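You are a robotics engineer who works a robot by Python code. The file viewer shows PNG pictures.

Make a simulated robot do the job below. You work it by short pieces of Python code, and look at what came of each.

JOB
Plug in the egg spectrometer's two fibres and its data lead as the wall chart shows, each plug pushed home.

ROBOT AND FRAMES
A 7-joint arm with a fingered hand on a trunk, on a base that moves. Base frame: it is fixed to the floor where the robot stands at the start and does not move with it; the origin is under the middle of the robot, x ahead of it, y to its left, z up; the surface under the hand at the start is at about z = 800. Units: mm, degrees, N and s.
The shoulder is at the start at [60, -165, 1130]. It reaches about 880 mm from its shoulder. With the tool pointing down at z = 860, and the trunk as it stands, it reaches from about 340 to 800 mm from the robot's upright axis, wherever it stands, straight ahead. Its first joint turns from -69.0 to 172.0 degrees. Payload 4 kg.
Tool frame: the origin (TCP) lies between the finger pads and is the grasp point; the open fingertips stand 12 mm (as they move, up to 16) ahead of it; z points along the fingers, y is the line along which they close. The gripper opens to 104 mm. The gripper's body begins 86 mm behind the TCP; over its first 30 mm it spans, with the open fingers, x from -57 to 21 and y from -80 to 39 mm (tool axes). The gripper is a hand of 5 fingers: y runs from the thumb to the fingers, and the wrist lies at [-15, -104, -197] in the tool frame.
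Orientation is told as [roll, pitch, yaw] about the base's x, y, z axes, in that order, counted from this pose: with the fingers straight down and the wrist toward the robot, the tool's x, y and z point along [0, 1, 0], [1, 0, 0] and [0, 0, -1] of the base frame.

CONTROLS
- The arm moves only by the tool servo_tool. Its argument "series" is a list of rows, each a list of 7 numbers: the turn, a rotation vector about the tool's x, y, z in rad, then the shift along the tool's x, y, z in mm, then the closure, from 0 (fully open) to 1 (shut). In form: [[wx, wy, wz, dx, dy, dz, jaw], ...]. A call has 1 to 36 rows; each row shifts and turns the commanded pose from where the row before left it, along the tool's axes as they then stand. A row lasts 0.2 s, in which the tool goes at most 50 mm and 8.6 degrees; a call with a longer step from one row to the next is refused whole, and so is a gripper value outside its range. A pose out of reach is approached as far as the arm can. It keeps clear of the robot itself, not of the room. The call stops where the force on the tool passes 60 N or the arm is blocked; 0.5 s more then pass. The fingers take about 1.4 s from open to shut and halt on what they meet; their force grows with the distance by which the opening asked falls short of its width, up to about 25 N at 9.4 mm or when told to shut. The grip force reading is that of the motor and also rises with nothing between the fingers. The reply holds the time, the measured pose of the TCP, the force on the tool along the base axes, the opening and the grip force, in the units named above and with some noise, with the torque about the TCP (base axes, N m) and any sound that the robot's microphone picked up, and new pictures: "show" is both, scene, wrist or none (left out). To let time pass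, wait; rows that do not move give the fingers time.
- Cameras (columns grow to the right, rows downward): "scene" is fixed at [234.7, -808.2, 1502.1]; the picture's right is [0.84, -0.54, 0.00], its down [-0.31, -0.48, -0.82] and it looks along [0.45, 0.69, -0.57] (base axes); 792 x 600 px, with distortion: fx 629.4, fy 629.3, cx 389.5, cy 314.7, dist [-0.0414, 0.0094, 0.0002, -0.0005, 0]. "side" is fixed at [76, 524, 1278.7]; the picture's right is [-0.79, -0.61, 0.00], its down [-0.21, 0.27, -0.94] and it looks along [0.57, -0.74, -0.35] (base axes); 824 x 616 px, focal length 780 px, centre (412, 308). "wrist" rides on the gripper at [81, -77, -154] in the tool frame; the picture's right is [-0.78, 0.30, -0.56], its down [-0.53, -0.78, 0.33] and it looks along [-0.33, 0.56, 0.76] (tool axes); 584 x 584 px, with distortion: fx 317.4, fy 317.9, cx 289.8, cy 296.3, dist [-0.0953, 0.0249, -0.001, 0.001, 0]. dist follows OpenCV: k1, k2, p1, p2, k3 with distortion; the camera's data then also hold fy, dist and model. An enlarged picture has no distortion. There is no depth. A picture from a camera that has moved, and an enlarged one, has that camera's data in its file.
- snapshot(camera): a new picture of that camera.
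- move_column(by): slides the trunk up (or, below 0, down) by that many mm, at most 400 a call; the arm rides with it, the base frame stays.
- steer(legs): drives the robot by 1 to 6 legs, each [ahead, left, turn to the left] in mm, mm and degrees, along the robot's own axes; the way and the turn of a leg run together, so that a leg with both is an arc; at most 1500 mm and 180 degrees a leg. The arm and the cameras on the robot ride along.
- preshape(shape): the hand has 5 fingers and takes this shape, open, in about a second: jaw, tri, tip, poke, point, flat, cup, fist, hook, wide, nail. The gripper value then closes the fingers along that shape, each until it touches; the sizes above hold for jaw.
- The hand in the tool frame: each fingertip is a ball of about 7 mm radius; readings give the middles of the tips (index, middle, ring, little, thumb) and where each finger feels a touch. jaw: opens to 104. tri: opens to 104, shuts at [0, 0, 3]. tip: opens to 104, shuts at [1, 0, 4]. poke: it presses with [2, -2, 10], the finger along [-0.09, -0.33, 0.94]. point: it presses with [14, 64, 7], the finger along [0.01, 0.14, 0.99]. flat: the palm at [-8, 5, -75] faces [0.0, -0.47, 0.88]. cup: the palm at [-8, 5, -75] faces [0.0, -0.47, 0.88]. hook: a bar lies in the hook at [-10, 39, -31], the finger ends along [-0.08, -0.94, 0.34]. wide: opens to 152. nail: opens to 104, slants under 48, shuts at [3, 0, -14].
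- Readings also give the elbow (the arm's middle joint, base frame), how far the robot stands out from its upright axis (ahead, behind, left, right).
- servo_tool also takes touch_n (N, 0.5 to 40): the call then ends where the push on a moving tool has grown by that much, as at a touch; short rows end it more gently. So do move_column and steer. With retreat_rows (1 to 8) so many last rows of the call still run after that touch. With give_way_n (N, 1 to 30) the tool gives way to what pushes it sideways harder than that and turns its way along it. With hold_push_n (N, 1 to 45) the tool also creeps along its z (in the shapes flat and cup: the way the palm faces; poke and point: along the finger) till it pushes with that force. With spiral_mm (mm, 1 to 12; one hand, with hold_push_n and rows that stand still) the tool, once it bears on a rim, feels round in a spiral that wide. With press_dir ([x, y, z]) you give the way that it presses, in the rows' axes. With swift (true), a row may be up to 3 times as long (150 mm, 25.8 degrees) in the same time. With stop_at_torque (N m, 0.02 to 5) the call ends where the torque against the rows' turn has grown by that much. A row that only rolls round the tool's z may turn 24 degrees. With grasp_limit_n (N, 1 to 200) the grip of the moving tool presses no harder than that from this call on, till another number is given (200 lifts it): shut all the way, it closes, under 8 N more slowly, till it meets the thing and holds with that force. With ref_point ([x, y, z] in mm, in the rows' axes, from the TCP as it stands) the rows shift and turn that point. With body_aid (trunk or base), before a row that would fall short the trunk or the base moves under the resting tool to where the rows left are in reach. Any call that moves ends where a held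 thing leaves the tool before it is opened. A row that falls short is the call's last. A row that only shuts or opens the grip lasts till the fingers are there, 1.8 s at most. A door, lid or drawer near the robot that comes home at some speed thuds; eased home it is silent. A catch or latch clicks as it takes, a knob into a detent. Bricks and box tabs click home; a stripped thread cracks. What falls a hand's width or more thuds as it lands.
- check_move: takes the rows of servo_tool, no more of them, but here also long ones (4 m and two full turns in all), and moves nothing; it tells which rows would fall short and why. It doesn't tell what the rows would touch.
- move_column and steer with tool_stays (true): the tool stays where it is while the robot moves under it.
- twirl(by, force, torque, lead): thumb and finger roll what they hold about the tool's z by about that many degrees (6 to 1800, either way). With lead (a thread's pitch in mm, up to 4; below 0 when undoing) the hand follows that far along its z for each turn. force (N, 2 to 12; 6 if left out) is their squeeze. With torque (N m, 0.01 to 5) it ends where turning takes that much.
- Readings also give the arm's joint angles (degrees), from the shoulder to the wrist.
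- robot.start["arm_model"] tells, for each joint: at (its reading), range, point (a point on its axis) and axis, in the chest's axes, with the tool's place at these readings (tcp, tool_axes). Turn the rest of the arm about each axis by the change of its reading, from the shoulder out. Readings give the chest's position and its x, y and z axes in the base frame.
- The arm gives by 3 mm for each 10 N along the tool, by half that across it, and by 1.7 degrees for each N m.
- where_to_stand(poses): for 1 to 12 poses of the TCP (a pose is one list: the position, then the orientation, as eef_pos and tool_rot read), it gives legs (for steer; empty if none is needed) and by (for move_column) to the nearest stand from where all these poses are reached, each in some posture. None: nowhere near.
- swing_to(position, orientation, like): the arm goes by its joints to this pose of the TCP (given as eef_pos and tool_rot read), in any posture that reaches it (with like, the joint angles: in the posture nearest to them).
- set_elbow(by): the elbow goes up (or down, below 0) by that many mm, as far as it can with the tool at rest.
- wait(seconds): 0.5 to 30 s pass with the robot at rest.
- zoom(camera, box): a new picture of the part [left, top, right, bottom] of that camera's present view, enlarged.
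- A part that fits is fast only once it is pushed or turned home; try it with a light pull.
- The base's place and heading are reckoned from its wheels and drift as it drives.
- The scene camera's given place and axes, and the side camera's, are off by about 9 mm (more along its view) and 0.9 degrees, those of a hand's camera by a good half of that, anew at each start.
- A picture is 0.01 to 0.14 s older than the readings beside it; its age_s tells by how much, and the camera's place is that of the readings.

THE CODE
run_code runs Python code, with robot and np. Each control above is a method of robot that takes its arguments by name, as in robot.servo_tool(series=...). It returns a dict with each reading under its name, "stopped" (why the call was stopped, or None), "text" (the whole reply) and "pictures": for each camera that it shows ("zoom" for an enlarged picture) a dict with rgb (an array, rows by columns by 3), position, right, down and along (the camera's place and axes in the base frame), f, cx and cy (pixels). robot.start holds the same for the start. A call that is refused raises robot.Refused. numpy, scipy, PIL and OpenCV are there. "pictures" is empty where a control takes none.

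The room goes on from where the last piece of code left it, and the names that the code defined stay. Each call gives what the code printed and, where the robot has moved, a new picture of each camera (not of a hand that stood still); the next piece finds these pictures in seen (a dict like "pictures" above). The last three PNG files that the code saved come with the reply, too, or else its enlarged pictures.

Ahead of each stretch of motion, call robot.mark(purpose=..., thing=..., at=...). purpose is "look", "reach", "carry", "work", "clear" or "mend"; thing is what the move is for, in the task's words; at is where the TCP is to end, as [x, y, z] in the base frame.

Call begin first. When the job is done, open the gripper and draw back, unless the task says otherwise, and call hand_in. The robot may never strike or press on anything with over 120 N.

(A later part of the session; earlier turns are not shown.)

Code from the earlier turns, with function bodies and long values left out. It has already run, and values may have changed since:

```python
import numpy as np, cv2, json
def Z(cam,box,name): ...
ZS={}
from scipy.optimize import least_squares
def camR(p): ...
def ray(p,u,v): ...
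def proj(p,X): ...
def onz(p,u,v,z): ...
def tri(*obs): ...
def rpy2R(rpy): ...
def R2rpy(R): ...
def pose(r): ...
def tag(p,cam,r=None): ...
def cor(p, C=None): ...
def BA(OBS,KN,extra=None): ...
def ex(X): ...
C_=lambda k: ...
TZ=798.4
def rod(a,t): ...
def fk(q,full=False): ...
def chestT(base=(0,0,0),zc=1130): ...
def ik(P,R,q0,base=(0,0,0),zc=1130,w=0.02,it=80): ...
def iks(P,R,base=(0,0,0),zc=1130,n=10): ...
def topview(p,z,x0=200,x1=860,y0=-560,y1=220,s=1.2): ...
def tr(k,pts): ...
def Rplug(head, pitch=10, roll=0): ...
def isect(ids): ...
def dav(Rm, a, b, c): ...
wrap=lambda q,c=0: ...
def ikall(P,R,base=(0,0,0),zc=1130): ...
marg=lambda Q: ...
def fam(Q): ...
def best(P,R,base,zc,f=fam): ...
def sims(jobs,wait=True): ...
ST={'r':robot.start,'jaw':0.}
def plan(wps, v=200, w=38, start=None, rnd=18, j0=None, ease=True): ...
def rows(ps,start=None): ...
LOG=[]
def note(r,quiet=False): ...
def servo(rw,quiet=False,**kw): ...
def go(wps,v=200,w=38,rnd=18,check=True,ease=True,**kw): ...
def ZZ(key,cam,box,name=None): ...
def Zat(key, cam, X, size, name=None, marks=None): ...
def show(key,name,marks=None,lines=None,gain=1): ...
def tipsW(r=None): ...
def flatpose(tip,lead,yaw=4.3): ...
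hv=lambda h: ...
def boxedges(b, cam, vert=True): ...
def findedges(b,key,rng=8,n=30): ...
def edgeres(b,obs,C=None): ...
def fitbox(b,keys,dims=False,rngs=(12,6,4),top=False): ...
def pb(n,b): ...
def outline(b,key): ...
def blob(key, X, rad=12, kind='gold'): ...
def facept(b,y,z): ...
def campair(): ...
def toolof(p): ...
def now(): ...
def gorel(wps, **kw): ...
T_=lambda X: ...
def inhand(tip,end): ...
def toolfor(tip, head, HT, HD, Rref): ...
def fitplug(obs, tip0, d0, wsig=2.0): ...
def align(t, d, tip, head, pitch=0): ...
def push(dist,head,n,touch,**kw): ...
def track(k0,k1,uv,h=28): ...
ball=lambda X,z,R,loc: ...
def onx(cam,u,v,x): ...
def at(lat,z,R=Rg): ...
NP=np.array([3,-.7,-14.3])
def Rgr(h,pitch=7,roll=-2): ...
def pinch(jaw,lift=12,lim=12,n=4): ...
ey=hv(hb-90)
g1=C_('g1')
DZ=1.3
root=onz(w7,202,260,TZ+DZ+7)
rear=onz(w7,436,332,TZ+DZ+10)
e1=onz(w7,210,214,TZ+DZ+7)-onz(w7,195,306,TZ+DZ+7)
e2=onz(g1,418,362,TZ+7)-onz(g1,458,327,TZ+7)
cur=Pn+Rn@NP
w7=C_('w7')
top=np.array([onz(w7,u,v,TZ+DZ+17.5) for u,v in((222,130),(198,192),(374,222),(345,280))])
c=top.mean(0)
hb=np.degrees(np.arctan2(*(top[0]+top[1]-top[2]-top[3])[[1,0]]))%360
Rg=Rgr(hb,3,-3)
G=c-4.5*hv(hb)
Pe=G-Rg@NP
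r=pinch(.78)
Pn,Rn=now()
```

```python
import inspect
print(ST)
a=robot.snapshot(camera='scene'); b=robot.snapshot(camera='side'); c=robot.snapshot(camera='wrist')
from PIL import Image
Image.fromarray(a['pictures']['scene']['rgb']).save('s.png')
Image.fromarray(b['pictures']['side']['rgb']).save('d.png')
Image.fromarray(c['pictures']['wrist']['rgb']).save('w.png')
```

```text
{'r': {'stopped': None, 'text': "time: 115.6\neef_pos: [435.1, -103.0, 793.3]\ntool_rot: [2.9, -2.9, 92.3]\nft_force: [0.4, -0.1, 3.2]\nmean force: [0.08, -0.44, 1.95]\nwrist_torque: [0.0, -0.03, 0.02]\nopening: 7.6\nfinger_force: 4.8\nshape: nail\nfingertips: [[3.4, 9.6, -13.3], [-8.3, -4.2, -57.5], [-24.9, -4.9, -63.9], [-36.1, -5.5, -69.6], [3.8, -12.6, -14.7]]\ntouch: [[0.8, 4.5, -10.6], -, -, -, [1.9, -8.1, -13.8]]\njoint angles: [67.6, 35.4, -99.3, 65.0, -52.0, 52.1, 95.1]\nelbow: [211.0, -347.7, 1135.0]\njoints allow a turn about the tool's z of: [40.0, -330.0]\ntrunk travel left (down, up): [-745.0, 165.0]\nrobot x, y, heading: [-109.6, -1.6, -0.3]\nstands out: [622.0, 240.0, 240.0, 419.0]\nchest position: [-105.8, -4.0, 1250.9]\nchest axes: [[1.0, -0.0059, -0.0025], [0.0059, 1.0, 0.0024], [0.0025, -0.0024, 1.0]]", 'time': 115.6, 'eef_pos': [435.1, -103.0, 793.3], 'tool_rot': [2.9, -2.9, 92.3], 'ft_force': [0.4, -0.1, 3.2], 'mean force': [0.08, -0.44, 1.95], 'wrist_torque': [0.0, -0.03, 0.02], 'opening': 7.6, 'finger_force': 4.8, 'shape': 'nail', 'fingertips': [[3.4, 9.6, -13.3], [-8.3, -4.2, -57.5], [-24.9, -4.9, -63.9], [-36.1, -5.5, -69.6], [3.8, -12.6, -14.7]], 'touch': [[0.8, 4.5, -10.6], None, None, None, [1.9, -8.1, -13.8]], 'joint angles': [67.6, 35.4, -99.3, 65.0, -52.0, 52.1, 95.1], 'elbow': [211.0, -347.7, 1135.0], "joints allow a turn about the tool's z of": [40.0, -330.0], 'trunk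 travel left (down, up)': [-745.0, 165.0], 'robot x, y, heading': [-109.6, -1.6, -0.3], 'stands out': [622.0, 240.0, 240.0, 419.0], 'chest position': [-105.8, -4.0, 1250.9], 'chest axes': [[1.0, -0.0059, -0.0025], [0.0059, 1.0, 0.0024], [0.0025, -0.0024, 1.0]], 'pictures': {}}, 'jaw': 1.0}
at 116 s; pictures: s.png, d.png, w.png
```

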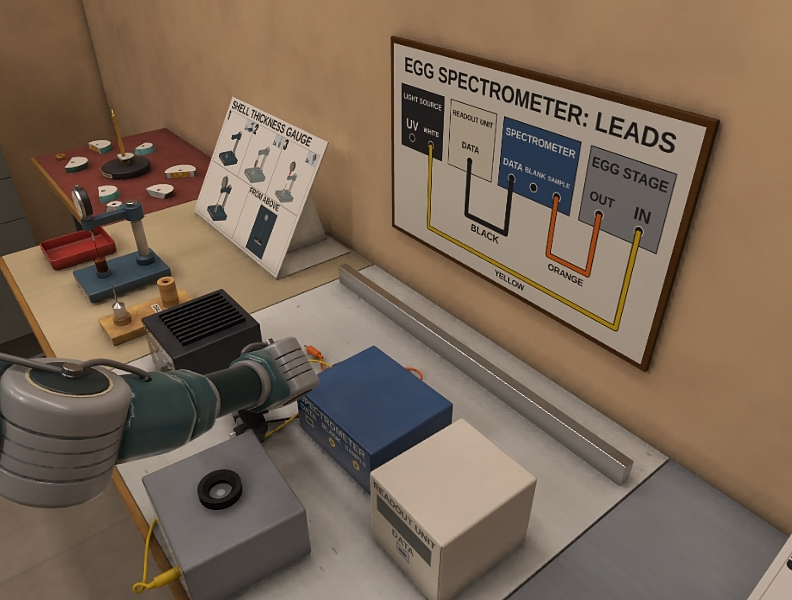

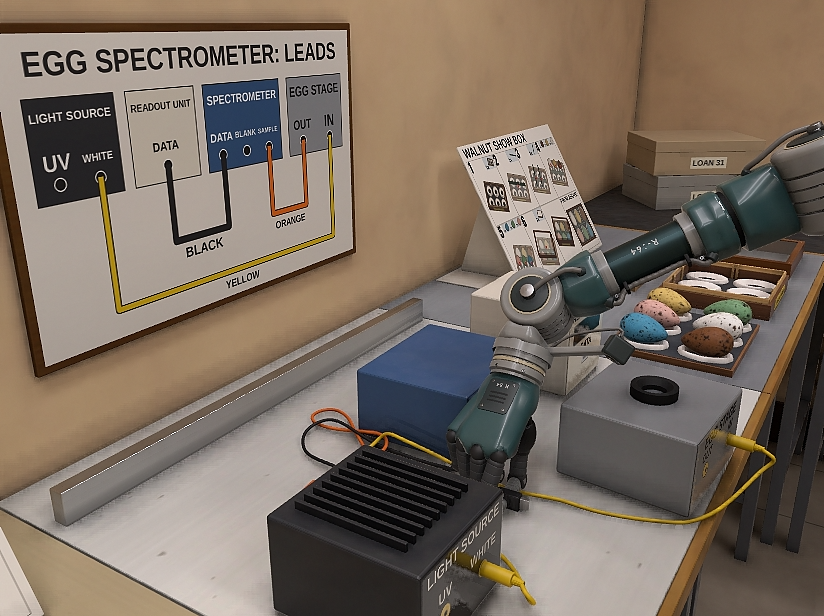

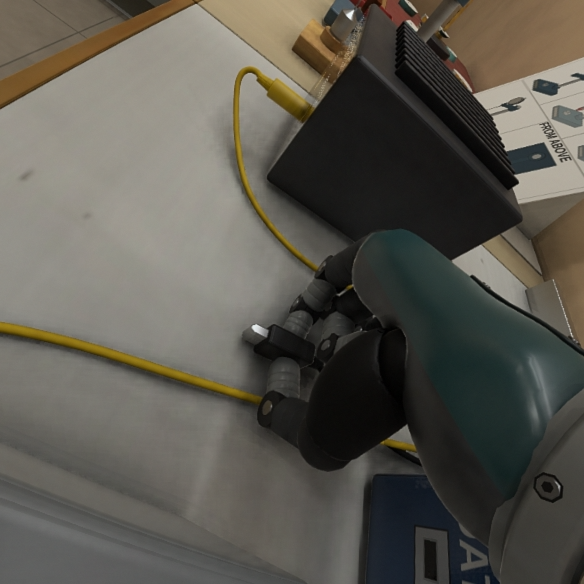

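```python
for L in LOG:
    if L.get('shape')=='nail':
        f=np.array(L['fingertips']);print(L['time'],L['eef_pos'],L['tool_rot'],'op',L['opening'],'gf',L['finger_force'],f[0],f[4],'mid',f[1],'sep %.1f'%np.linalg.norm(f[0]-f[4]),'F',L['ft_force'],L.get('touch'))
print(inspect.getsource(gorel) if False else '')
import dis
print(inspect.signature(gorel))
print(now(),pose(ST['r']))
P,R=now()
Zat('k0','wrist',P+R@np.array([8,0,-14]),150,'w.png')
Zat('k0s','side',P+R@np.array([8,0,-14]),140,'d.png')
Zat('k0c','scene',P+R@np.array([8,0,-14]),140,'s.png')
```

```text
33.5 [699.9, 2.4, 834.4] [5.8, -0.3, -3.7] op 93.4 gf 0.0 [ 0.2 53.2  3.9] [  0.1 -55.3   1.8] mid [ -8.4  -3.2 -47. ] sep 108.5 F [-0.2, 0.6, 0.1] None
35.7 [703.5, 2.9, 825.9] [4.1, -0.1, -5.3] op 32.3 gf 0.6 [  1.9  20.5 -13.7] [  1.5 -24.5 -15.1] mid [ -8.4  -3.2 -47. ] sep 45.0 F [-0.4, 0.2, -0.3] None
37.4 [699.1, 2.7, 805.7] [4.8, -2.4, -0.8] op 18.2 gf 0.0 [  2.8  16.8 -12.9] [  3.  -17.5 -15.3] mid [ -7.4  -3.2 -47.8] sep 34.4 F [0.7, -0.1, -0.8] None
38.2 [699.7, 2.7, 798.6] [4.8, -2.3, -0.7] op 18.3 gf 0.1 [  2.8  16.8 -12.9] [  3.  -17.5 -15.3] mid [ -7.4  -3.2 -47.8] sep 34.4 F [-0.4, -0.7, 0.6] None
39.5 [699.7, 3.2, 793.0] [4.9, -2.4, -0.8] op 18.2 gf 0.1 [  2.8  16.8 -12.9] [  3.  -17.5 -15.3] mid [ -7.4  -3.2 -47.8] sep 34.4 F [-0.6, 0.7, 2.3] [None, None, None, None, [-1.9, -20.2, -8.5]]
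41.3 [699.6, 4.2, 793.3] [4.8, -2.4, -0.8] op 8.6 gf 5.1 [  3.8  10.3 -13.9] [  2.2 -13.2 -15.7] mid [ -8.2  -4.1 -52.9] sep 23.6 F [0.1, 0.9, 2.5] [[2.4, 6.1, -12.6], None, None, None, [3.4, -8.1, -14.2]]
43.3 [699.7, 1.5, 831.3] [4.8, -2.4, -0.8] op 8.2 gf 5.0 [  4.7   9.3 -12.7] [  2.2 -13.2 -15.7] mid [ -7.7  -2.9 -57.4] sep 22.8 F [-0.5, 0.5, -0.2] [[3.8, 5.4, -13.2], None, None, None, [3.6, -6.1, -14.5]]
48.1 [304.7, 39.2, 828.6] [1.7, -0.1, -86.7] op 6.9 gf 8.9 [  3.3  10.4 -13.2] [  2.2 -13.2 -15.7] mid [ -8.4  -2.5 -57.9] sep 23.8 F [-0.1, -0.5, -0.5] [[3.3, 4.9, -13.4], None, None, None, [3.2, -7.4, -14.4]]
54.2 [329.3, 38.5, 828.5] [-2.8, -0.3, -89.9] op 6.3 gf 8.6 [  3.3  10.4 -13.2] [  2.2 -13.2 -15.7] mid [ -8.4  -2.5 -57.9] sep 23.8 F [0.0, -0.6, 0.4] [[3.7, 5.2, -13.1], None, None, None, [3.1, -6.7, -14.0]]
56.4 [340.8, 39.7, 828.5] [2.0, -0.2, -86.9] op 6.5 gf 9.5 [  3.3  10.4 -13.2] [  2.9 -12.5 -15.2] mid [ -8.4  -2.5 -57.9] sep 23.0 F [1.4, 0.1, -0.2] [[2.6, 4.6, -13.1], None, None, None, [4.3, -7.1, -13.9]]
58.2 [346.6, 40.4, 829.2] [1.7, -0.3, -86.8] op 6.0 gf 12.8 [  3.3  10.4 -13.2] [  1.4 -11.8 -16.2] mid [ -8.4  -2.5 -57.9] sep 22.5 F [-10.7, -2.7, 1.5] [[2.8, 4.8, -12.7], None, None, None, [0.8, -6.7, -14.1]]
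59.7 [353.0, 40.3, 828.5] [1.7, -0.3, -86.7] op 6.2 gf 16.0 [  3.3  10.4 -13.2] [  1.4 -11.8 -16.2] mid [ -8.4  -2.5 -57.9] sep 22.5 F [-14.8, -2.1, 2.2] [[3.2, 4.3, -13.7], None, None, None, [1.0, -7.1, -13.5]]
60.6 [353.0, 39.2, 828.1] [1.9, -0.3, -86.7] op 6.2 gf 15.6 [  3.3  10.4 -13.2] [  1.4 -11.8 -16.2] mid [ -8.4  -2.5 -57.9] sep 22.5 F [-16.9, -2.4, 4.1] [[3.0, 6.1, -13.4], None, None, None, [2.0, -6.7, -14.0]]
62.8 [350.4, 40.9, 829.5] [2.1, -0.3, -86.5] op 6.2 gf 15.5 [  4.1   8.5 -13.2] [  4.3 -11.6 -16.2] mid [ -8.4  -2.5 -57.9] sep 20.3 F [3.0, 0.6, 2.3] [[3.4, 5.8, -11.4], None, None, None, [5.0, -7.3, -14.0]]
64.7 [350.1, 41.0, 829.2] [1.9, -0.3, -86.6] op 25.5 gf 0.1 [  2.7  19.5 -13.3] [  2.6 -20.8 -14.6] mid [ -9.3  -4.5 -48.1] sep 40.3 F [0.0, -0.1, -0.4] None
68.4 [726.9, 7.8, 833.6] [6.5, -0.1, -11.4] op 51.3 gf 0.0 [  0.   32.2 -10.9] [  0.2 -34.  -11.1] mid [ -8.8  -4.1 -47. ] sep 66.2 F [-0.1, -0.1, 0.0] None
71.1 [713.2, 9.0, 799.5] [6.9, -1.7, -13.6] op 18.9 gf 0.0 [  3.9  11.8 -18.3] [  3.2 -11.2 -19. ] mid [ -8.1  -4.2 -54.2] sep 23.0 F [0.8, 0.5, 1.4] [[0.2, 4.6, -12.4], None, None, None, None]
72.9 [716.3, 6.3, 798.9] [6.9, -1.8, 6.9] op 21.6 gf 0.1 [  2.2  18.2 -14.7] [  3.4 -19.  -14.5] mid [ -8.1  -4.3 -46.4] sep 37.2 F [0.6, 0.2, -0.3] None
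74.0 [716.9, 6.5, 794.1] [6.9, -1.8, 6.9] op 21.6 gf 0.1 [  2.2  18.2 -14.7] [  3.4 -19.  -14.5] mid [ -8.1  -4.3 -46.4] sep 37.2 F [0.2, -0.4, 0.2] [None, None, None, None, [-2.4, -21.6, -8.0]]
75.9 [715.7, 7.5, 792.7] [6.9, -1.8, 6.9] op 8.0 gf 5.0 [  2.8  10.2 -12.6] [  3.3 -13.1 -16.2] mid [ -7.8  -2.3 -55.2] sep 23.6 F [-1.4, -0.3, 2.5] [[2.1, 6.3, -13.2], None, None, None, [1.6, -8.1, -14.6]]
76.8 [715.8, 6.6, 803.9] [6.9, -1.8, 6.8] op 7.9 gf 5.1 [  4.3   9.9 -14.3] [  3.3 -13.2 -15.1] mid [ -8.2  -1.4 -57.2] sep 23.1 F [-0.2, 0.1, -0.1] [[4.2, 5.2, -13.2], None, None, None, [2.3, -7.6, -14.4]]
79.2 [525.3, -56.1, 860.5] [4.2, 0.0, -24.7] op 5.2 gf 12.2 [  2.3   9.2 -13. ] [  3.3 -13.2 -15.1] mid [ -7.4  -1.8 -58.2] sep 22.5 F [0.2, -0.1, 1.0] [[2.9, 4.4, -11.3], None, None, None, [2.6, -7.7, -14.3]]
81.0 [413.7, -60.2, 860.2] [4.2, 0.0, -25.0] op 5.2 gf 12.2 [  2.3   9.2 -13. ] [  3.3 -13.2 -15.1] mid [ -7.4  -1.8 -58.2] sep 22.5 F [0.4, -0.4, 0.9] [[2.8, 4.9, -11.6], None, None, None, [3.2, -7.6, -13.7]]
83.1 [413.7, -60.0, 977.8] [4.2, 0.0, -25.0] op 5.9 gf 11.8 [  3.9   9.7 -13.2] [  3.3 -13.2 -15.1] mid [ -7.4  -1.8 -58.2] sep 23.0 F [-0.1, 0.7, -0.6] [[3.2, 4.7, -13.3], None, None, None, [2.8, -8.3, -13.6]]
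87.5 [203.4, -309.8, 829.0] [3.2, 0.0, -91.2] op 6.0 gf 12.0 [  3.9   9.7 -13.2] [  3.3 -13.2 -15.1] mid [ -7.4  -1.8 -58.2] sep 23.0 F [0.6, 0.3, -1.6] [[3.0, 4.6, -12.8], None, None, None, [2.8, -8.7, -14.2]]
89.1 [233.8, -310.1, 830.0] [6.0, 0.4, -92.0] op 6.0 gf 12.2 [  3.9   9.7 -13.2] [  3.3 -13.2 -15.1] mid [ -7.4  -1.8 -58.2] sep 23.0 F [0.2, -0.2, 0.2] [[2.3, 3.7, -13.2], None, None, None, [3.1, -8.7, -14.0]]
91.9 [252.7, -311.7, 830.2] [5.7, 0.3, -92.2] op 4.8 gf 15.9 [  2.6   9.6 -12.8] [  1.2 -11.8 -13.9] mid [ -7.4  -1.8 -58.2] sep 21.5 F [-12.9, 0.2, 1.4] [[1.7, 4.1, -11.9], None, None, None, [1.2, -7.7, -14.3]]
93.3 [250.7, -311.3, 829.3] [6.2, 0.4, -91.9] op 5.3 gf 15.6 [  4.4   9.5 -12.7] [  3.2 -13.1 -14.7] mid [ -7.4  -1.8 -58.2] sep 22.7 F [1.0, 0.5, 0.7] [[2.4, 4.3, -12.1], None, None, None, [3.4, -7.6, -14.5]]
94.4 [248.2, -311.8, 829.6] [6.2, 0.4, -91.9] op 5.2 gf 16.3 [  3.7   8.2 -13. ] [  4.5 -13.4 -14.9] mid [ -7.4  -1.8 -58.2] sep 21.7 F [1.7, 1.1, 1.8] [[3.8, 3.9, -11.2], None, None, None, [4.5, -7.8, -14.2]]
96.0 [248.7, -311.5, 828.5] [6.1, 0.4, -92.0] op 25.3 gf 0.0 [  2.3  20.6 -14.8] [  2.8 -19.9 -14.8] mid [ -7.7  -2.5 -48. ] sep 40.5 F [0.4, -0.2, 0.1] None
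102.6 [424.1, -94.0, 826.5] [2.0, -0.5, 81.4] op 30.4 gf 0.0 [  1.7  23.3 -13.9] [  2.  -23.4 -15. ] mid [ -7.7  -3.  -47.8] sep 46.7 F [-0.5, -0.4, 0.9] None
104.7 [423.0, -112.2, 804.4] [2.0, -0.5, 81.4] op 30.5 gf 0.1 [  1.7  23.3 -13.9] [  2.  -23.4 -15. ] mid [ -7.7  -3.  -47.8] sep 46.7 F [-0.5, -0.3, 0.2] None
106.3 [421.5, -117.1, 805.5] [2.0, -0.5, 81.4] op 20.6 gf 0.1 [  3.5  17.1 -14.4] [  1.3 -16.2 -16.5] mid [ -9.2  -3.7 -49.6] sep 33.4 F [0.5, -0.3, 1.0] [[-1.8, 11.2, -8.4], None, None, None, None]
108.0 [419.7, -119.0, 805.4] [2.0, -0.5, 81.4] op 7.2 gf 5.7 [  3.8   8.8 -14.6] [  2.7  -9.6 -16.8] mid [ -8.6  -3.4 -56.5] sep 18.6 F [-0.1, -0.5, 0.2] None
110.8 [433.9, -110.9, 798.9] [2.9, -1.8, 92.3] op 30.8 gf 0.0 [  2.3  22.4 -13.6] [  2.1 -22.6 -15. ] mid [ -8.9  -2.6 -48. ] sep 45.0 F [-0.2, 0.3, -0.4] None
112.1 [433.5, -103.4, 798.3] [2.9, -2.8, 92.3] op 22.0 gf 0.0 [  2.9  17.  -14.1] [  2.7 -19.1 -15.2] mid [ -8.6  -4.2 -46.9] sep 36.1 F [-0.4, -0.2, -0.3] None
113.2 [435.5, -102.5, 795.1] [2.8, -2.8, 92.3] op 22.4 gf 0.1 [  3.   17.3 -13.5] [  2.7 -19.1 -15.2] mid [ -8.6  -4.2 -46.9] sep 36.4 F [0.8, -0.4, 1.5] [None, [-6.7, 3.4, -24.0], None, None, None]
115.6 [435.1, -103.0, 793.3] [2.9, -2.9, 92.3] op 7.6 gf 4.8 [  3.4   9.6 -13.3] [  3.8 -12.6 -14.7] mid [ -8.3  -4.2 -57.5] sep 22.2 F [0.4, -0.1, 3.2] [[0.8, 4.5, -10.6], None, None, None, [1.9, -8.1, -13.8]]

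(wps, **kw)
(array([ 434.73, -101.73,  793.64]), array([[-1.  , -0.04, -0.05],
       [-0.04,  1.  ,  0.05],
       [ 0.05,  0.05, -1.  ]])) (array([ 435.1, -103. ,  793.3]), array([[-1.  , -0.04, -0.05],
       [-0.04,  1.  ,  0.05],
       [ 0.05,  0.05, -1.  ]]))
at 116 s; pictures: w.png, d.png, s.png
```

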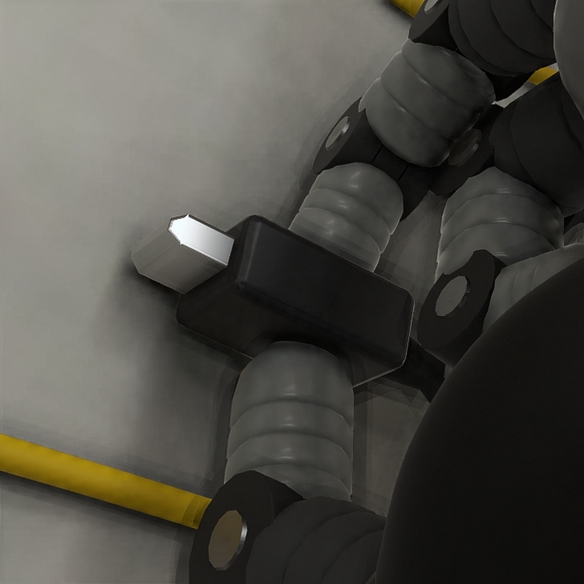

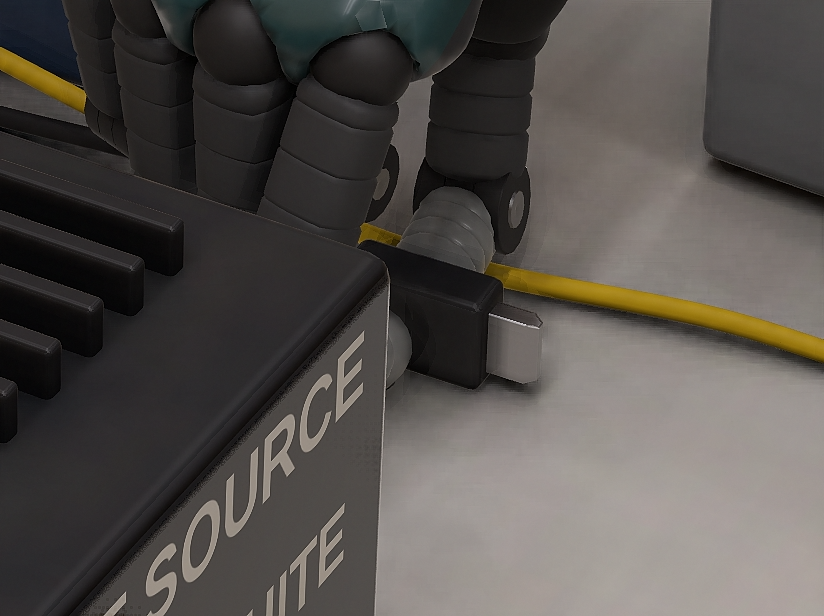

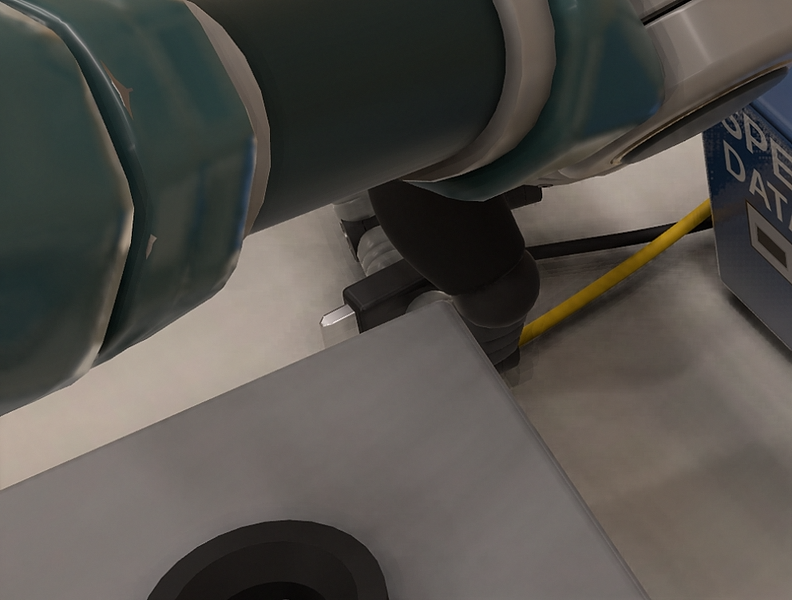

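```python
for L in LOG:
    if L.get('shape')!='nail' and 'fingertips' in L:
        f=np.array(L['fingertips']);print(L['time'],L['shape'],L['eef_pos'],L['tool_rot'],'op',L['opening'],'gf',L['finger_force'],f[0],f[4],'mid',f[1],'sep %.1f'%np.linalg.norm(f[0]-f[4]),'F',L['ft_force'],L.get('touch'))
print([ (k,v['cam']) for k,v in ZS.items()])
print(robot.start.keys())
```

```text
0.9 flat [486.4, 113.7, 1086.0] [0.1, 0.1, 0.1] op 0.0 gf 0.0 [ 12.   94.2 -22.2] [ 48.5  52.1 -45. ] mid [-11.1 104.6 -18. ] sep 60.2 F [0.3, -0.4, -0.6] None
4.5 flat [393.3, -232.5, 998.2] [0.0, 62.0, 3.9] op 0.0 gf 0.0 [ 11.6  96.  -25.1] [ 39.4  57.  -47. ] mid [-10.1 105.7 -20.3] sep 52.7 F [-0.6, 0.3, -0.1] None
7.4 flat [393.9, -233.2, 947.2] [-0.1, 59.9, 4.2] op 0.0 gf 0.0 [ 11.6  96.  -25.1] [ 39.4  57.  -47. ] mid [-10.8 104.3 -16.1] sep 52.7 F [-4.1, -0.1, 0.0] [None, [-11.2, 91.2, -42.8], None, None, None]
10.6 flat [381.8, -232.6, 909.0] [-0.1, 44.3, 3.9] op 0.0 gf 0.1 [ 10.6  97.1 -25.5] [ 39.4  57.  -47. ] mid [-10.8 104.3 -16.1] sep 53.8 F [-17.1, -1.5, 4.1] [None, [-9.9, 90.7, -44.0], None, None, None]
12.5 flat [397.4, -232.4, 906.6] [-0.8, 45.6, 2.8] op 0.0 gf 0.1 [ 12.3  96.8 -25.8] [ 39.4  57.  -47. ] mid [-11.7 109.4 -23.8] sep 52.6 F [-10.5, -2.0, 1.1] [None, [-8.8, 113.2, -30.0], None, None, None]
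14.0 flat [410.6, -231.3, 907.6] [0.0, 45.5, 3.5] op 0.0 gf 0.0 [ 11.6  96.5 -25. ] [ 39.4  57.  -47. ] mid [ -9.7 104.5 -19.3] sep 53.1 F [-17.4, -3.3, 0.6] [None, [-9.5, 88.6, -49.5], None, None, None]
15.1 flat [418.0, -228.8, 908.6] [0.0, 45.3, 3.6] op 96.2 gf 0.0 [ 11.7  96.6 -24.4] [ 39.4  57.  -47. ] mid [-10.8 103.7 -17.5] sep 53.3 F [-17.8, -2.7, 0.3] [None, [-9.6, 87.3, -48.8], None, None, None]
17.6 flat [410.6, -259.0, 931.7] [0.0, 60.7, 4.0] op 0.0 gf 0.1 [ 11.7  96.6 -24.4] [ 39.4  57.  -47. ] mid [ -9.7 101.  -13.2] sep 53.3 F [-0.2, 0.4, 0.5] None
20.7 flat [364.6, -262.1, 932.5] [-0.4, 58.9, 3.6] op 0.0 gf 0.1 [ 11.6  98.4 -28.8] [ 39.4  57.  -47. ] mid [-10.6 108.6 -22.8] sep 53.1 F [20.0, 0.4, -2.9] [[12.1, 96.7, -24.3], [-10.1, 105.0, -17.5], [-33.4, 96.3, -21.7], [-55.3, 74.2, -33.8], None]
22.5 flat [350.9, -262.4, 932.6] [-0.4, 58.9, 3.3] op 0.0 gf 0.1 [ 11.9  97.  -26. ] [ 39.4  57.  -47. ] mid [-10.7 106.8 -19.3] sep 52.9 F [19.4, 0.4, -0.8] [[11.8, 94.8, -21.8], [-9.3, 103.4, -15.2], [-32.0, 95.3, -19.5], [-54.0, 72.0, -31.2], None]
24.6 flat [392.7, -241.0, 1025.5] [0.1, 55.0, 3.9] op 0.0 gf 0.1 [ 12.3  96.4 -24.4] [ 39.4  57.  -47. ] mid [ -9.8 105.9 -19.3] sep 52.9 F [-0.1, -0.1, -1.0] None
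25.5 tip [392.2, -239.8, 1025.9] [0.1, 54.9, 4.0] op 100.2 gf 0.0 [ 0.2 59.3  3.4] [  9.3 -52.5   4.1] mid [ -9.2  -2.5 -42.1] sep 112.2 F [0.2, 0.5, 0.6] None
29.0 tip [705.6, 3.6, 854.1] [3.2, 0.2, -3.1] op 36.0 gf 0.1 [-0.1 24.8  3.2] [  0.1 -26.4   2.8] mid [ -8.8  -4.  -46.1] sep 51.2 F [-0.8, -0.2, -0.5] None
30.3 tip [700.6, 3.5, 813.4] [5.8, -0.3, -3.7] op 34.3 gf 0.1 [-0.2 22.   3.8] [  0.9 -24.6   2.8] mid [ -8.8  -4.  -46.1] sep 46.6 F [0.0, -0.1, 1.2] [None, None, None, None, [-5.8, -25.9, 11.0]]
31.5 tip [703.9, 3.9, 816.7] [6.0, -0.5, -3.6] op 15.0 gf 13.0 [2.8 7.7 0.7] [ 0.2 -4.9 -1.4] mid [ -9.2  -3.  -55.4] sep 13.0 F [0.5, 2.5, 7.4] [[-1.7, 5.8, 8.3], None, None, None, [-1.9, -3.1, 5.7]]
32.6 tip [700.1, 3.0, 833.8] [5.8, -0.3, -3.7] op 0.1 gf 3.0 [0.5 6.6 2.9] [ 0.6 -6.4  3.2] mid [ -8.4  -3.2 -47. ] sep 13.0 F [-0.5, -0.9, -0.6] None
[('a', 'scene'), ('b', 'side'), ('c', 'wrist'), ('d', 'side'), ('e', 'side'), ('f', 'scene'), ('g', 'scene'), ('h', 'scene'), ('i', 'side'), ('j', 'side'), ('k', 'wrist'), ('l', 'scene'), ('m', 'scene'), ('n', 'side'), ('o', 'wrist'), ('p', 'side'), ('q', 'scene'), ('r', 'wrist'), ('s', 'side'), ('bl0', 'wrist'), ('g1', 'side'), ('g2', 'scene'), ('sp_side', 'side'), ('sp_scene', 'scene'), ('st_side', 'side'), ('st_scene', 'scene'), ('rd_side', 'side'), ('w1', 'wrist'), ('w2', 'wrist'), ('w3', 'wrist'), ('w4', 'wrist'), ('w5', 'wrist'), ('w6', 'wrist'), ('w7', 'wrist'), ('l_side', 'side'), ('l_scene', 'scene'), ('l_side2', 'side'), ('f0', 'scene'), ('g3', 'side'), ('gA', 'side'), ('gB', 'side'), ('gC', 'side'), ('a1', 'side'), ('a2', 'scene'), ('a3', 'scene'), ('k0', 'wrist'), ('k0s', 'side'), ('k0c', 'scene')]
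dict_keys(['stopped', 'text', 'time', 'eef_pos', 'tool_rot', 'ft_force', 'wrist_torque', 'opening', 'finger_force', 'shape', 'fingertips', 'joint angles', 'elbow', 'trunk travel left (down, up)', 'robot x, y, heading', 'stands out', 'chest position', 'chest axes', 'pictures', 'arm_model'])
at 116 s; pictures: none, as the robot has not moved
```

```python
P,R=now()
c=P+R@np.array([10,-1,-14])
Zat('k1','wrist',c,98,'w.png')
p=ZS['k0s']
# side zoom about the plug as seen
X=onz(cor(p),470,320,808)
Zat('k1s','side',X,70,'d.png')
X2=onz(cor(ZS['k0c']),370,305,812)
Zat('k1c','scene',X2,66,'s.png')
print(c,X,X2)
```

```text
[ 425.52 -103.83  808.06] [ 418.44 -106.22  808.  ] [ 418.2  -103.78  812.  ]
at 116 s; pictures: w.png, d.png, s.png
```

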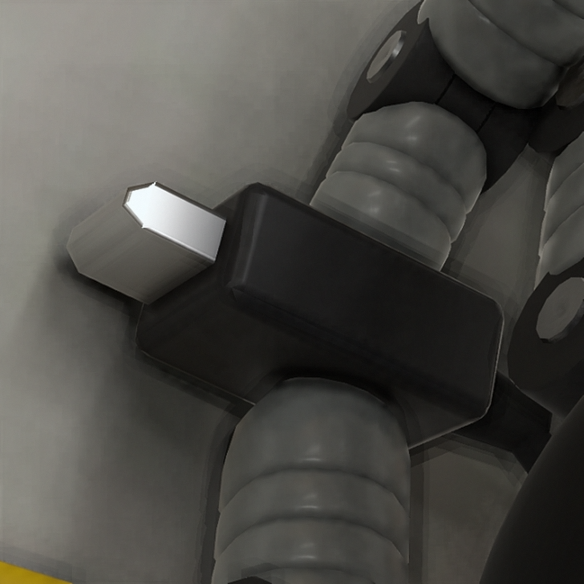

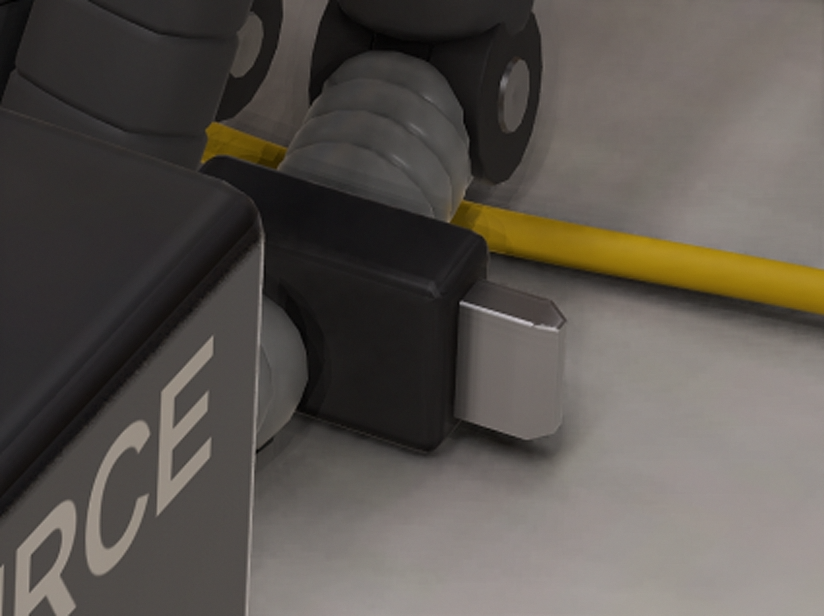

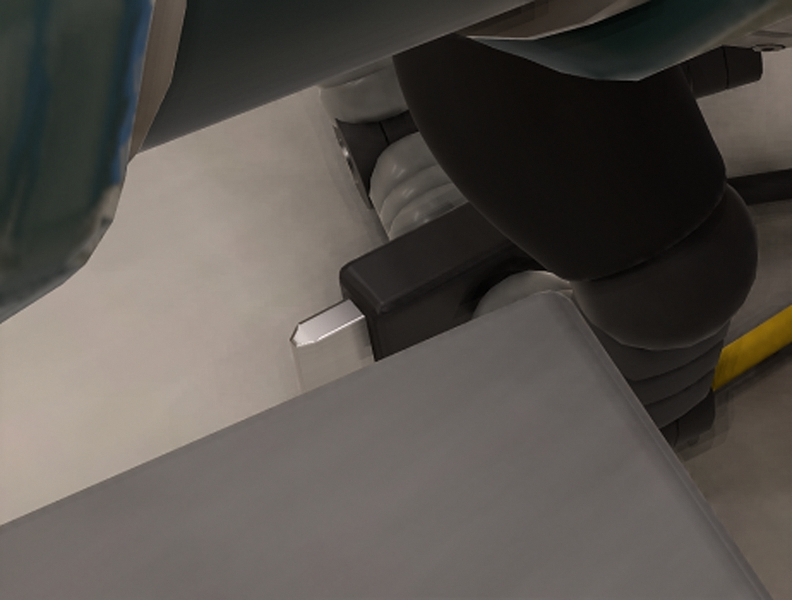

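```python
def dframe(h,p,r):
    # plug axes: a along pin, w across the width, t across the thickness; r=0 flat, r=90 on edge
    a=hv(h)*np.cos(np.radians(p))+[0,0,np.sin(np.radians(p))];l=np.cross([0,0,1.],hv(h));u=np.cross(a,l)
    c,s=np.cos(np.radians(r)),np.sin(np.radians(r))
    return np.array([a,c*l+s*u,-s*l+c*u]).T
# heading 180, r=90: w = up, t = -left = +y
obs=[('k1s','s0',1,1,460,301),('k1s','s0',1,-1,480,280),('k1s','s0',-1,1,455,416),('k1s','s1',1,1,531,325),('k1s','s1',1,-1,551,301),('k1s','s1',-1,1,527,439),
('k1','s0',1,-1,214,260),('k1','s0',1,1,226,218),('k1','s0',-1,-1,144,302),('k1','s1',1,-1,141,226),('k1','s1',1,1,155,182),('k1','s1',-1,-1,78,270),
('k1c','s0',1,1,349,298),('k1c','s0',1,-1,364,316),('k1c','s1',1,1,299,325),('k1c','s1',1,-1,313,343),
('k1','b0',1,1,252,178),('k1','b0',1,-1,236,292),('k1','b0',-1,-1,133,348),('k1','b1',1,1,506,305),('k1','b1',1,-1,494,412),
('k1s','b0',1,1,438,293),('k1s','b0',1,-1,488,235),('k1s','b0',-1,1,432,455),('k1s','b1',1,-1,213,153),('k1c','b0',1,1,337,265),('k1c','b0',1,-1,378,310)]
def dpt(x,kind,a,b):
    L,Wd,T,Ls,Ws,Ts=x[6:12]
    loc={'s0':(0,a*Ws/2,b*Ts/2),'s1':(Ls,a*Ws/2,b*Ts/2),'b0':(0,a*Wd/2,b*T/2),'b1':(-L,a*Wd/2,b*T/2)}[kind]
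    return x[:3]+dframe(*x[3:6])@np.array(loc)
cams={k:cor(ZS[k]) for k in ['k1','k1s','k1c']}
def res(x):
    o=[]
    for k,kind,a,b,u,v in obs:
        sh={'k1':x[12:15],'k1s':0,'k1c':x[15:18]}[k]
        o+=list((proj(cams[k],dpt(x,kind,a,b)+sh)[0]-[u,v])/(2 if kind[0]=='s' else 4))
    return np.r_[o,x[12:15]/4,x[15:18]/1.5]
s=least_squares(res,np.r_[415,-104,807,182,0,90,27.5,17.5,10,8.5,12.4,4,np.zeros(6)])
print(s.x.round(2));print(np.sqrt(np.diag(np.linalg.inv(s.jac.T@s.jac))).round(2));print(s.fun.round(1))
P,R=now();print('shoulder in tool',R.T@(s.x[:3]+s.x[12:15]-P))
def dlines(x):
    out=[]
    for k0,k1 in (('s0','s1'),('b0','b1')):
        cs=[(1,1),(1,-1),(-1,-1),(-1,1),(1,1)]
        for k in (k0,k1): out.append(np.array([dpt(x,k,a,b) for a,b in cs]))
        for a,b in cs[:4]: out.append(np.array([dpt(x,k0,a,b),dpt(x,k1,a,b)]))
    return out
show('k1','w.png',lines=[l+s.x[12:15] for l in dlines(s.x)],gain=1.6);show('k1s','d.png',lines=dlines(s.x),gain=1.6)
XD=s.x.copy()
```

```text
[ 412.87 -104.45  807.71  187.06    0.46   90.69   27.68   17.69   10.67    7.18   12.11    4.2     0.14   -5.02    4.54    0.03    0.28    0.36]
[0.56 1.04 0.79 0.41 0.39 0.63 0.33 0.36 0.31 0.1  0.17 0.14 0.66 1.43 1.5  0.63 1.43 1.34]
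[-0.8  0.6 -1.7 -0.6 -0.5 -0.1  0.8 -0.2 -0.2 -0.   0.4 -0.2  0.6  0.6  0.3  0.1  2.1  0.6  0.4 -0.2 -0.2  0.3 -0.1  0.1 -0.  -0.   0.5 -0.1 -0.3
 -0.4  0.7 -0.4 -0.1 -0.7 -3.3 -1.8 -2.2 -0.9  0.4  0.  -0.9  0.3  1.8  0.2  0.9 -0.1  1.7  1.4 -0.2 -0.4 -0.9  0.9 -0.9  0.9  0.  -1.3  1.1  0.
  0.2  0.2]
shoulder in tool [ 22.94  -5.9  -17.8 ]
at 116 s; pictures: w.png, d.png
```

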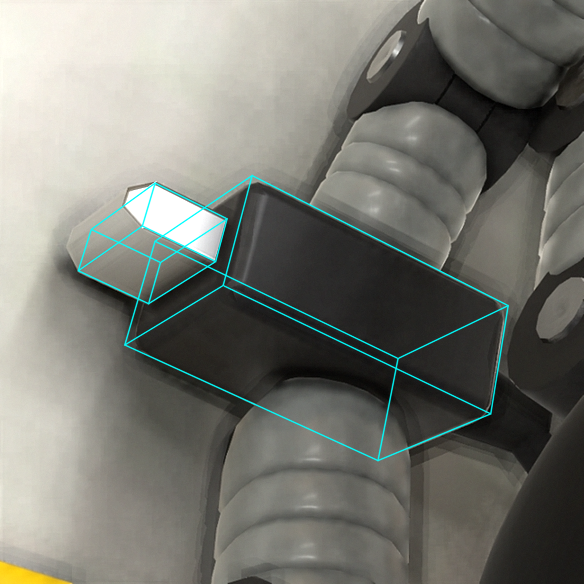

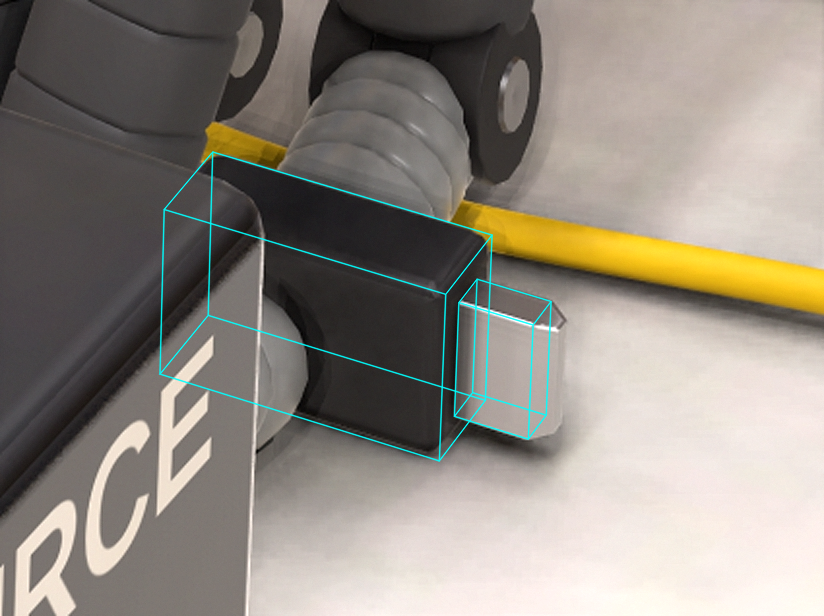

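```python
P0,R0=now();PIN0=(P0.copy(),R0.copy())
# plug centre line in the frame of the readings, from the pinch
f=np.array(ST['r']['fingertips']);mid=P0+R0@((f[0]+f[4])/2);print('pinch mid',mid)
robot.mark(purpose='reach',thing='data lead plug (to roll it flat)',at=[float(x) for x in P0+[0,0,45]])
zl=R0.T@np.array([0,0,1.])
rw=[[0,0,0,*(zl*0.7),.76],[0,0,0,*(zl*.5),.76],[0,0,0,*(zl*2),.76]]+[[0,0,0,*(zl*d),.76] for d in (6,12,14,10)]
r=servo(rw)
r=note(robot.preshape(shape='tip'));ST['jaw']=0.
P,R=now();print(P,r['fingertips'])
Zat('k2','wrist',mid+[-7,-1,2],110,'w.png')
Zat('k2s','side',XD[:3]+[6,0,0],70,'d.png')
Zat('k2c','scene',XD[:3]+[6,0,0],66,'s.png')
```

```text
pinch mid [ 431.93 -104.05  807.71]
t 118.0 stop: None pos [434.5, -100.8, 837.4] rot [2.8, -2.8, 92.3] F [0.0, 0.4, 0.4] open 25.4 grip 0.0 q [72.4, 38.6, -99.9, 71.7, -53.2, 52.9, 100.7] zc 1250.8
    joints allow a turn about the tool's z of: [30.0, -310.0]
t 118.9 stop: None pos [433.7, -99.9, 837.0] rot [2.9, -2.9, 92.2] F [-0.1, -0.4, 0.4] open 92.2 grip 0.1 q [72.3, 38.6, -99.8, 71.6, -53.2, 53.0, 100.6] zc 1250.8
[ 433.79 -102.17  837.33] [[-0.1, 55.4, 2.9], [-9.8, -3.7, -47.7], [-25.3, -6.7, -54.6], [-36.4, -8.4, -61.2], [0.2, -58.0, 1.8]]
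at 119 s; pictures: scene, wrist, side, w.png, d.png, s.png
```

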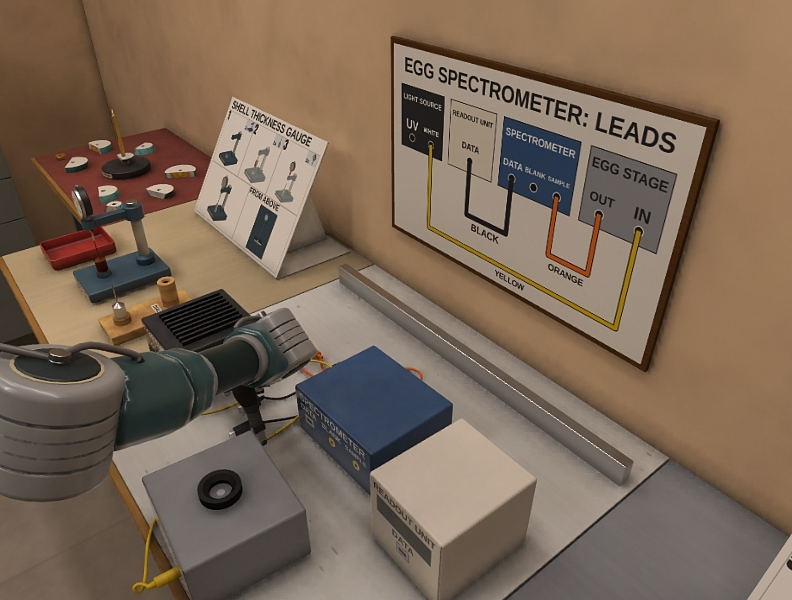

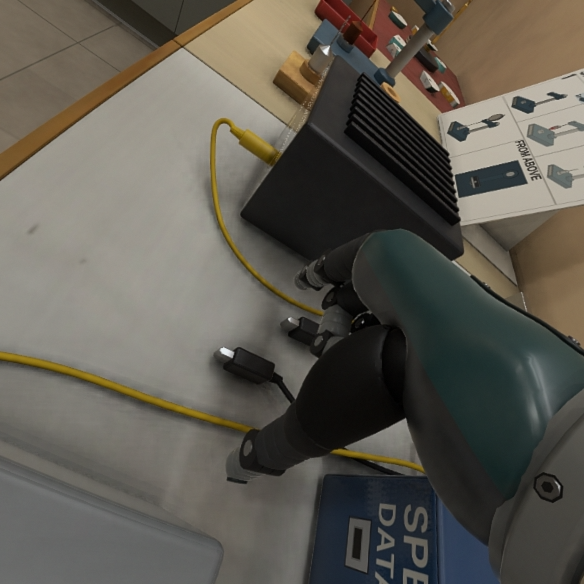

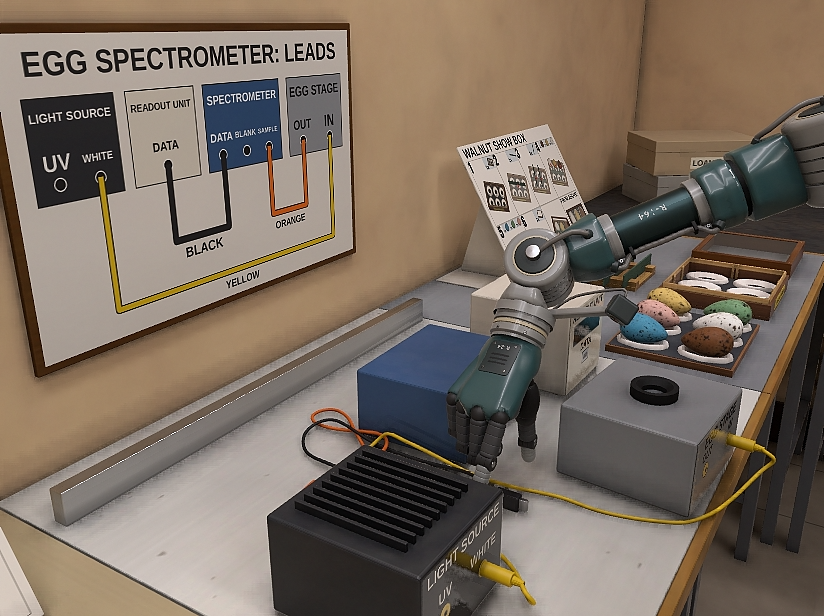

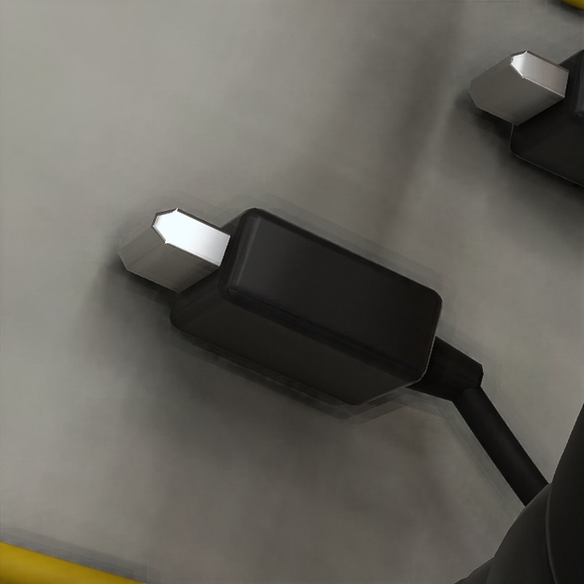

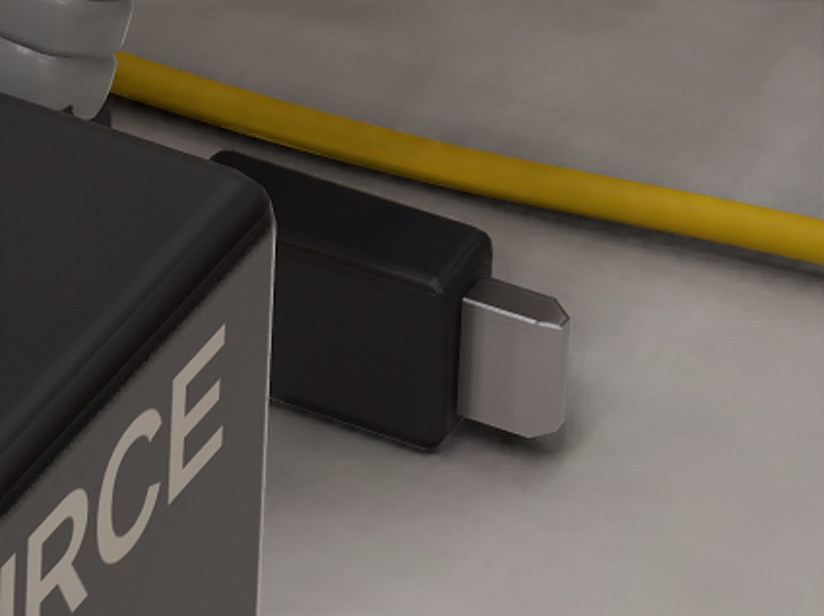

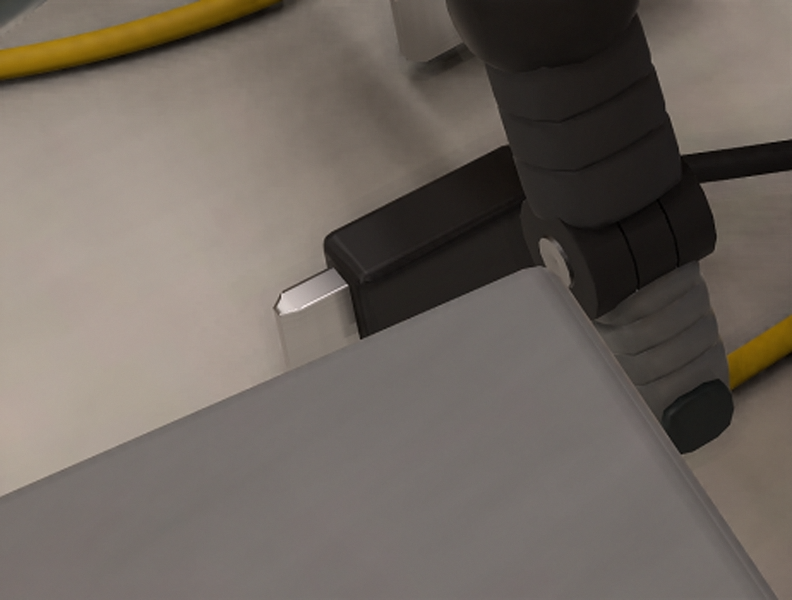

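```python
DIM=np.array([27.7,17.8,10.8,7.2,12.1,4.2])
def fitdata(obs,x0,wsig=4,prior=None):
    cams={k:cor(ZS[k]) for k in set(o[0] for o in obs)}
    def full(x): return np.r_[x[:6],DIM]
    def res(x):
        o=[]
        for k,kind,a,b,u,v in obs:
            sh=x[6:9] if ZS[k]['cam']=='wrist' else 0
            o+=list((proj(cams[k],dpt(full(x),kind,a,b)+sh)[0]-[u,v])/(2 if kind[0]=='s' else 4))
        o=np.r_[o,x[6:9]/wsig]
        return o if prior is None else np.r_[o,prior(x)]
    s=least_squares(res,np.r_[x0[:6],0,0,0]);sd=np.sqrt(np.diag(np.linalg.inv(s.jac.T@s.jac)))
    print('shoulder',s.x[:3],'head,pitch,roll',s.x[3:6],'+-',sd[:6],'wrist shift',s.x[6:9],'rms %.2f max %.1f'%(np.sqrt((s.fun**2).mean()),abs(s.fun).max()))
    return full(s.x),s.x[6:9]
x1,w1=fitdata(obs,XD,wsig=3)
obs2=[('k2s','s0',1,1,464,297),('k2s','s0',1,-1,484,277),('k2s','s0',-1,1,459,414),('k2s','s1',1,1,535,321),('k2s','s1',1,-1,554,298),('k2s','s1',-1,1,530,437),
('k2c','s0',1,1,333,268),('k2c','s0',1,-1,347,285),('k2c','s1',1,1,283,293),('k2c','s1',1,-1,296,311),
('k2','s0',1,-1,220,266),('k2','s0',1,1,230,235),('k2','s0',-1,-1,177,293),('k2','s1',1,-1,166,243),('k2','s1',1,1,177,209),('k2','s1',-1,-1,127,270),
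('k2','b0',1,1,247,203),('k2','b0',1,-1,228,296),('k2','b1',1,1,446,290),('k2','b1',1,-1,428,378),
('k2s','b0',1,1,443,288),('k2s','b0',1,-1,493,231),('k2s','b1',1,-1,219,148),('k2c','b0',1,1,321,236),('k2c','b0',1,-1,362,280)]
x2,w2=fitdata(obs2,XD,wsig=3)
for x in (x1,x2): print(x[:3]-17*dframe(*x[3:6])[:,0],x[:3]-19.5*dframe(*x[3:6])[:,0])
show('k2','w.png',lines=[l+w2 for l in dlines(x2)],gain=1.6)
```

```text
shoulder [ 412.77 -104.16  807.94] head,pitch,roll [187.05   0.61  90.8 ] +- [0.08 0.12 0.09 0.4  0.35 0.61] wrist shift [ 0.41 -5.01  3.78] rms 0.98 max 3.3
shoulder [ 412.64 -102.6   807.88] head,pitch,roll [186.54   0.89  90.46] +- [0.08 0.12 0.09 0.47 0.41 0.74] wrist shift [-0.11 -6.03  2.76] rms 0.82 max 2.2
[ 429.64 -102.07  807.76] [ 432.12 -101.76  807.73]
[ 429.53 -100.67  807.62] [ 432.02 -100.38  807.58]
at 119 s; pictures: w.png
```

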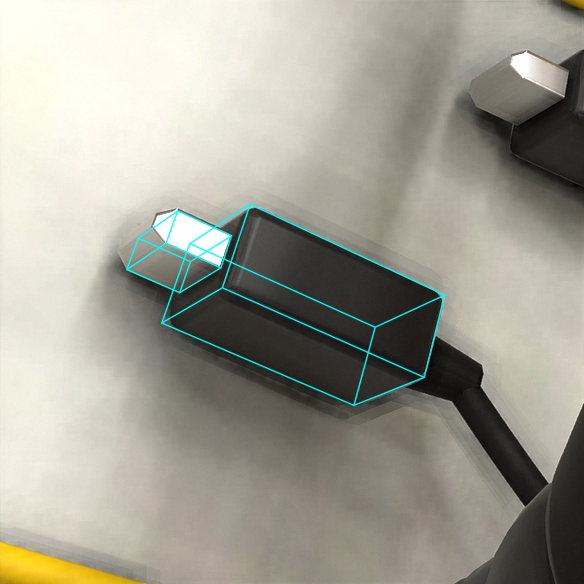

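```python
TR=802.0;TP=np.array([.5,-.5,3.2])
hB=186.;RB=Rgr(hB,2,-1);print(R2rpy(RB))
CB=np.array([429.5,-103.2,TR])
robot.mark(purpose='reach',thing='data lead plug (to roll it flat)',at=[float(x) for x in CB+[0,0,11]-RB@TP])
P,R=now()
ps=plan([(CB+[0,0,29]-RB@TP,RB,.83)],v=7,w=4,start=(P,R),ease=False)
ps=[(p,r,.83) for p,r,j in ps];print(len(ps))
r=servo(rows(ps,start=(P,R))+[[0,0,0,0,0,0,.83]]);print(r['fingertips'],tipsW()[[0,4]])
Zat('k3','wrist',CB+[-4,0,18],120,'w.png')
Zat('k3s','side',CB+[-4,0,20],90,'d.png')
Zat('k3c','scene',CB+[-4,0,20],80,'s.png')
```

```text
[-1.79 -0.93  3.59]
6
t 121.0 stop: None pos [429.3, -101.7, 835.9] rot [2.0, -1.1, 95.6] F [0.2, 0.4, 0.2] open 17.9 grip 0.1 q [73.0, 38.2, -100.7, 72.3, -54.9, 53.8, 99.5] zc 1250.8
    joints allow a turn about the tool's z of: [40.0, -300.0]
[[0.1, 14.6, 3.6], [-9.1, -4.0, -48.2], [-24.5, -7.4, -56.2], [-36.4, -8.4, -61.2], [0.1, -15.5, 3.4]] [[ 414.63 -103.99  833.53]
 [ 444.34  -99.76  831.23]]
at 121 s; pictures: scene, wrist, side, w.png, d.png, s.png
```

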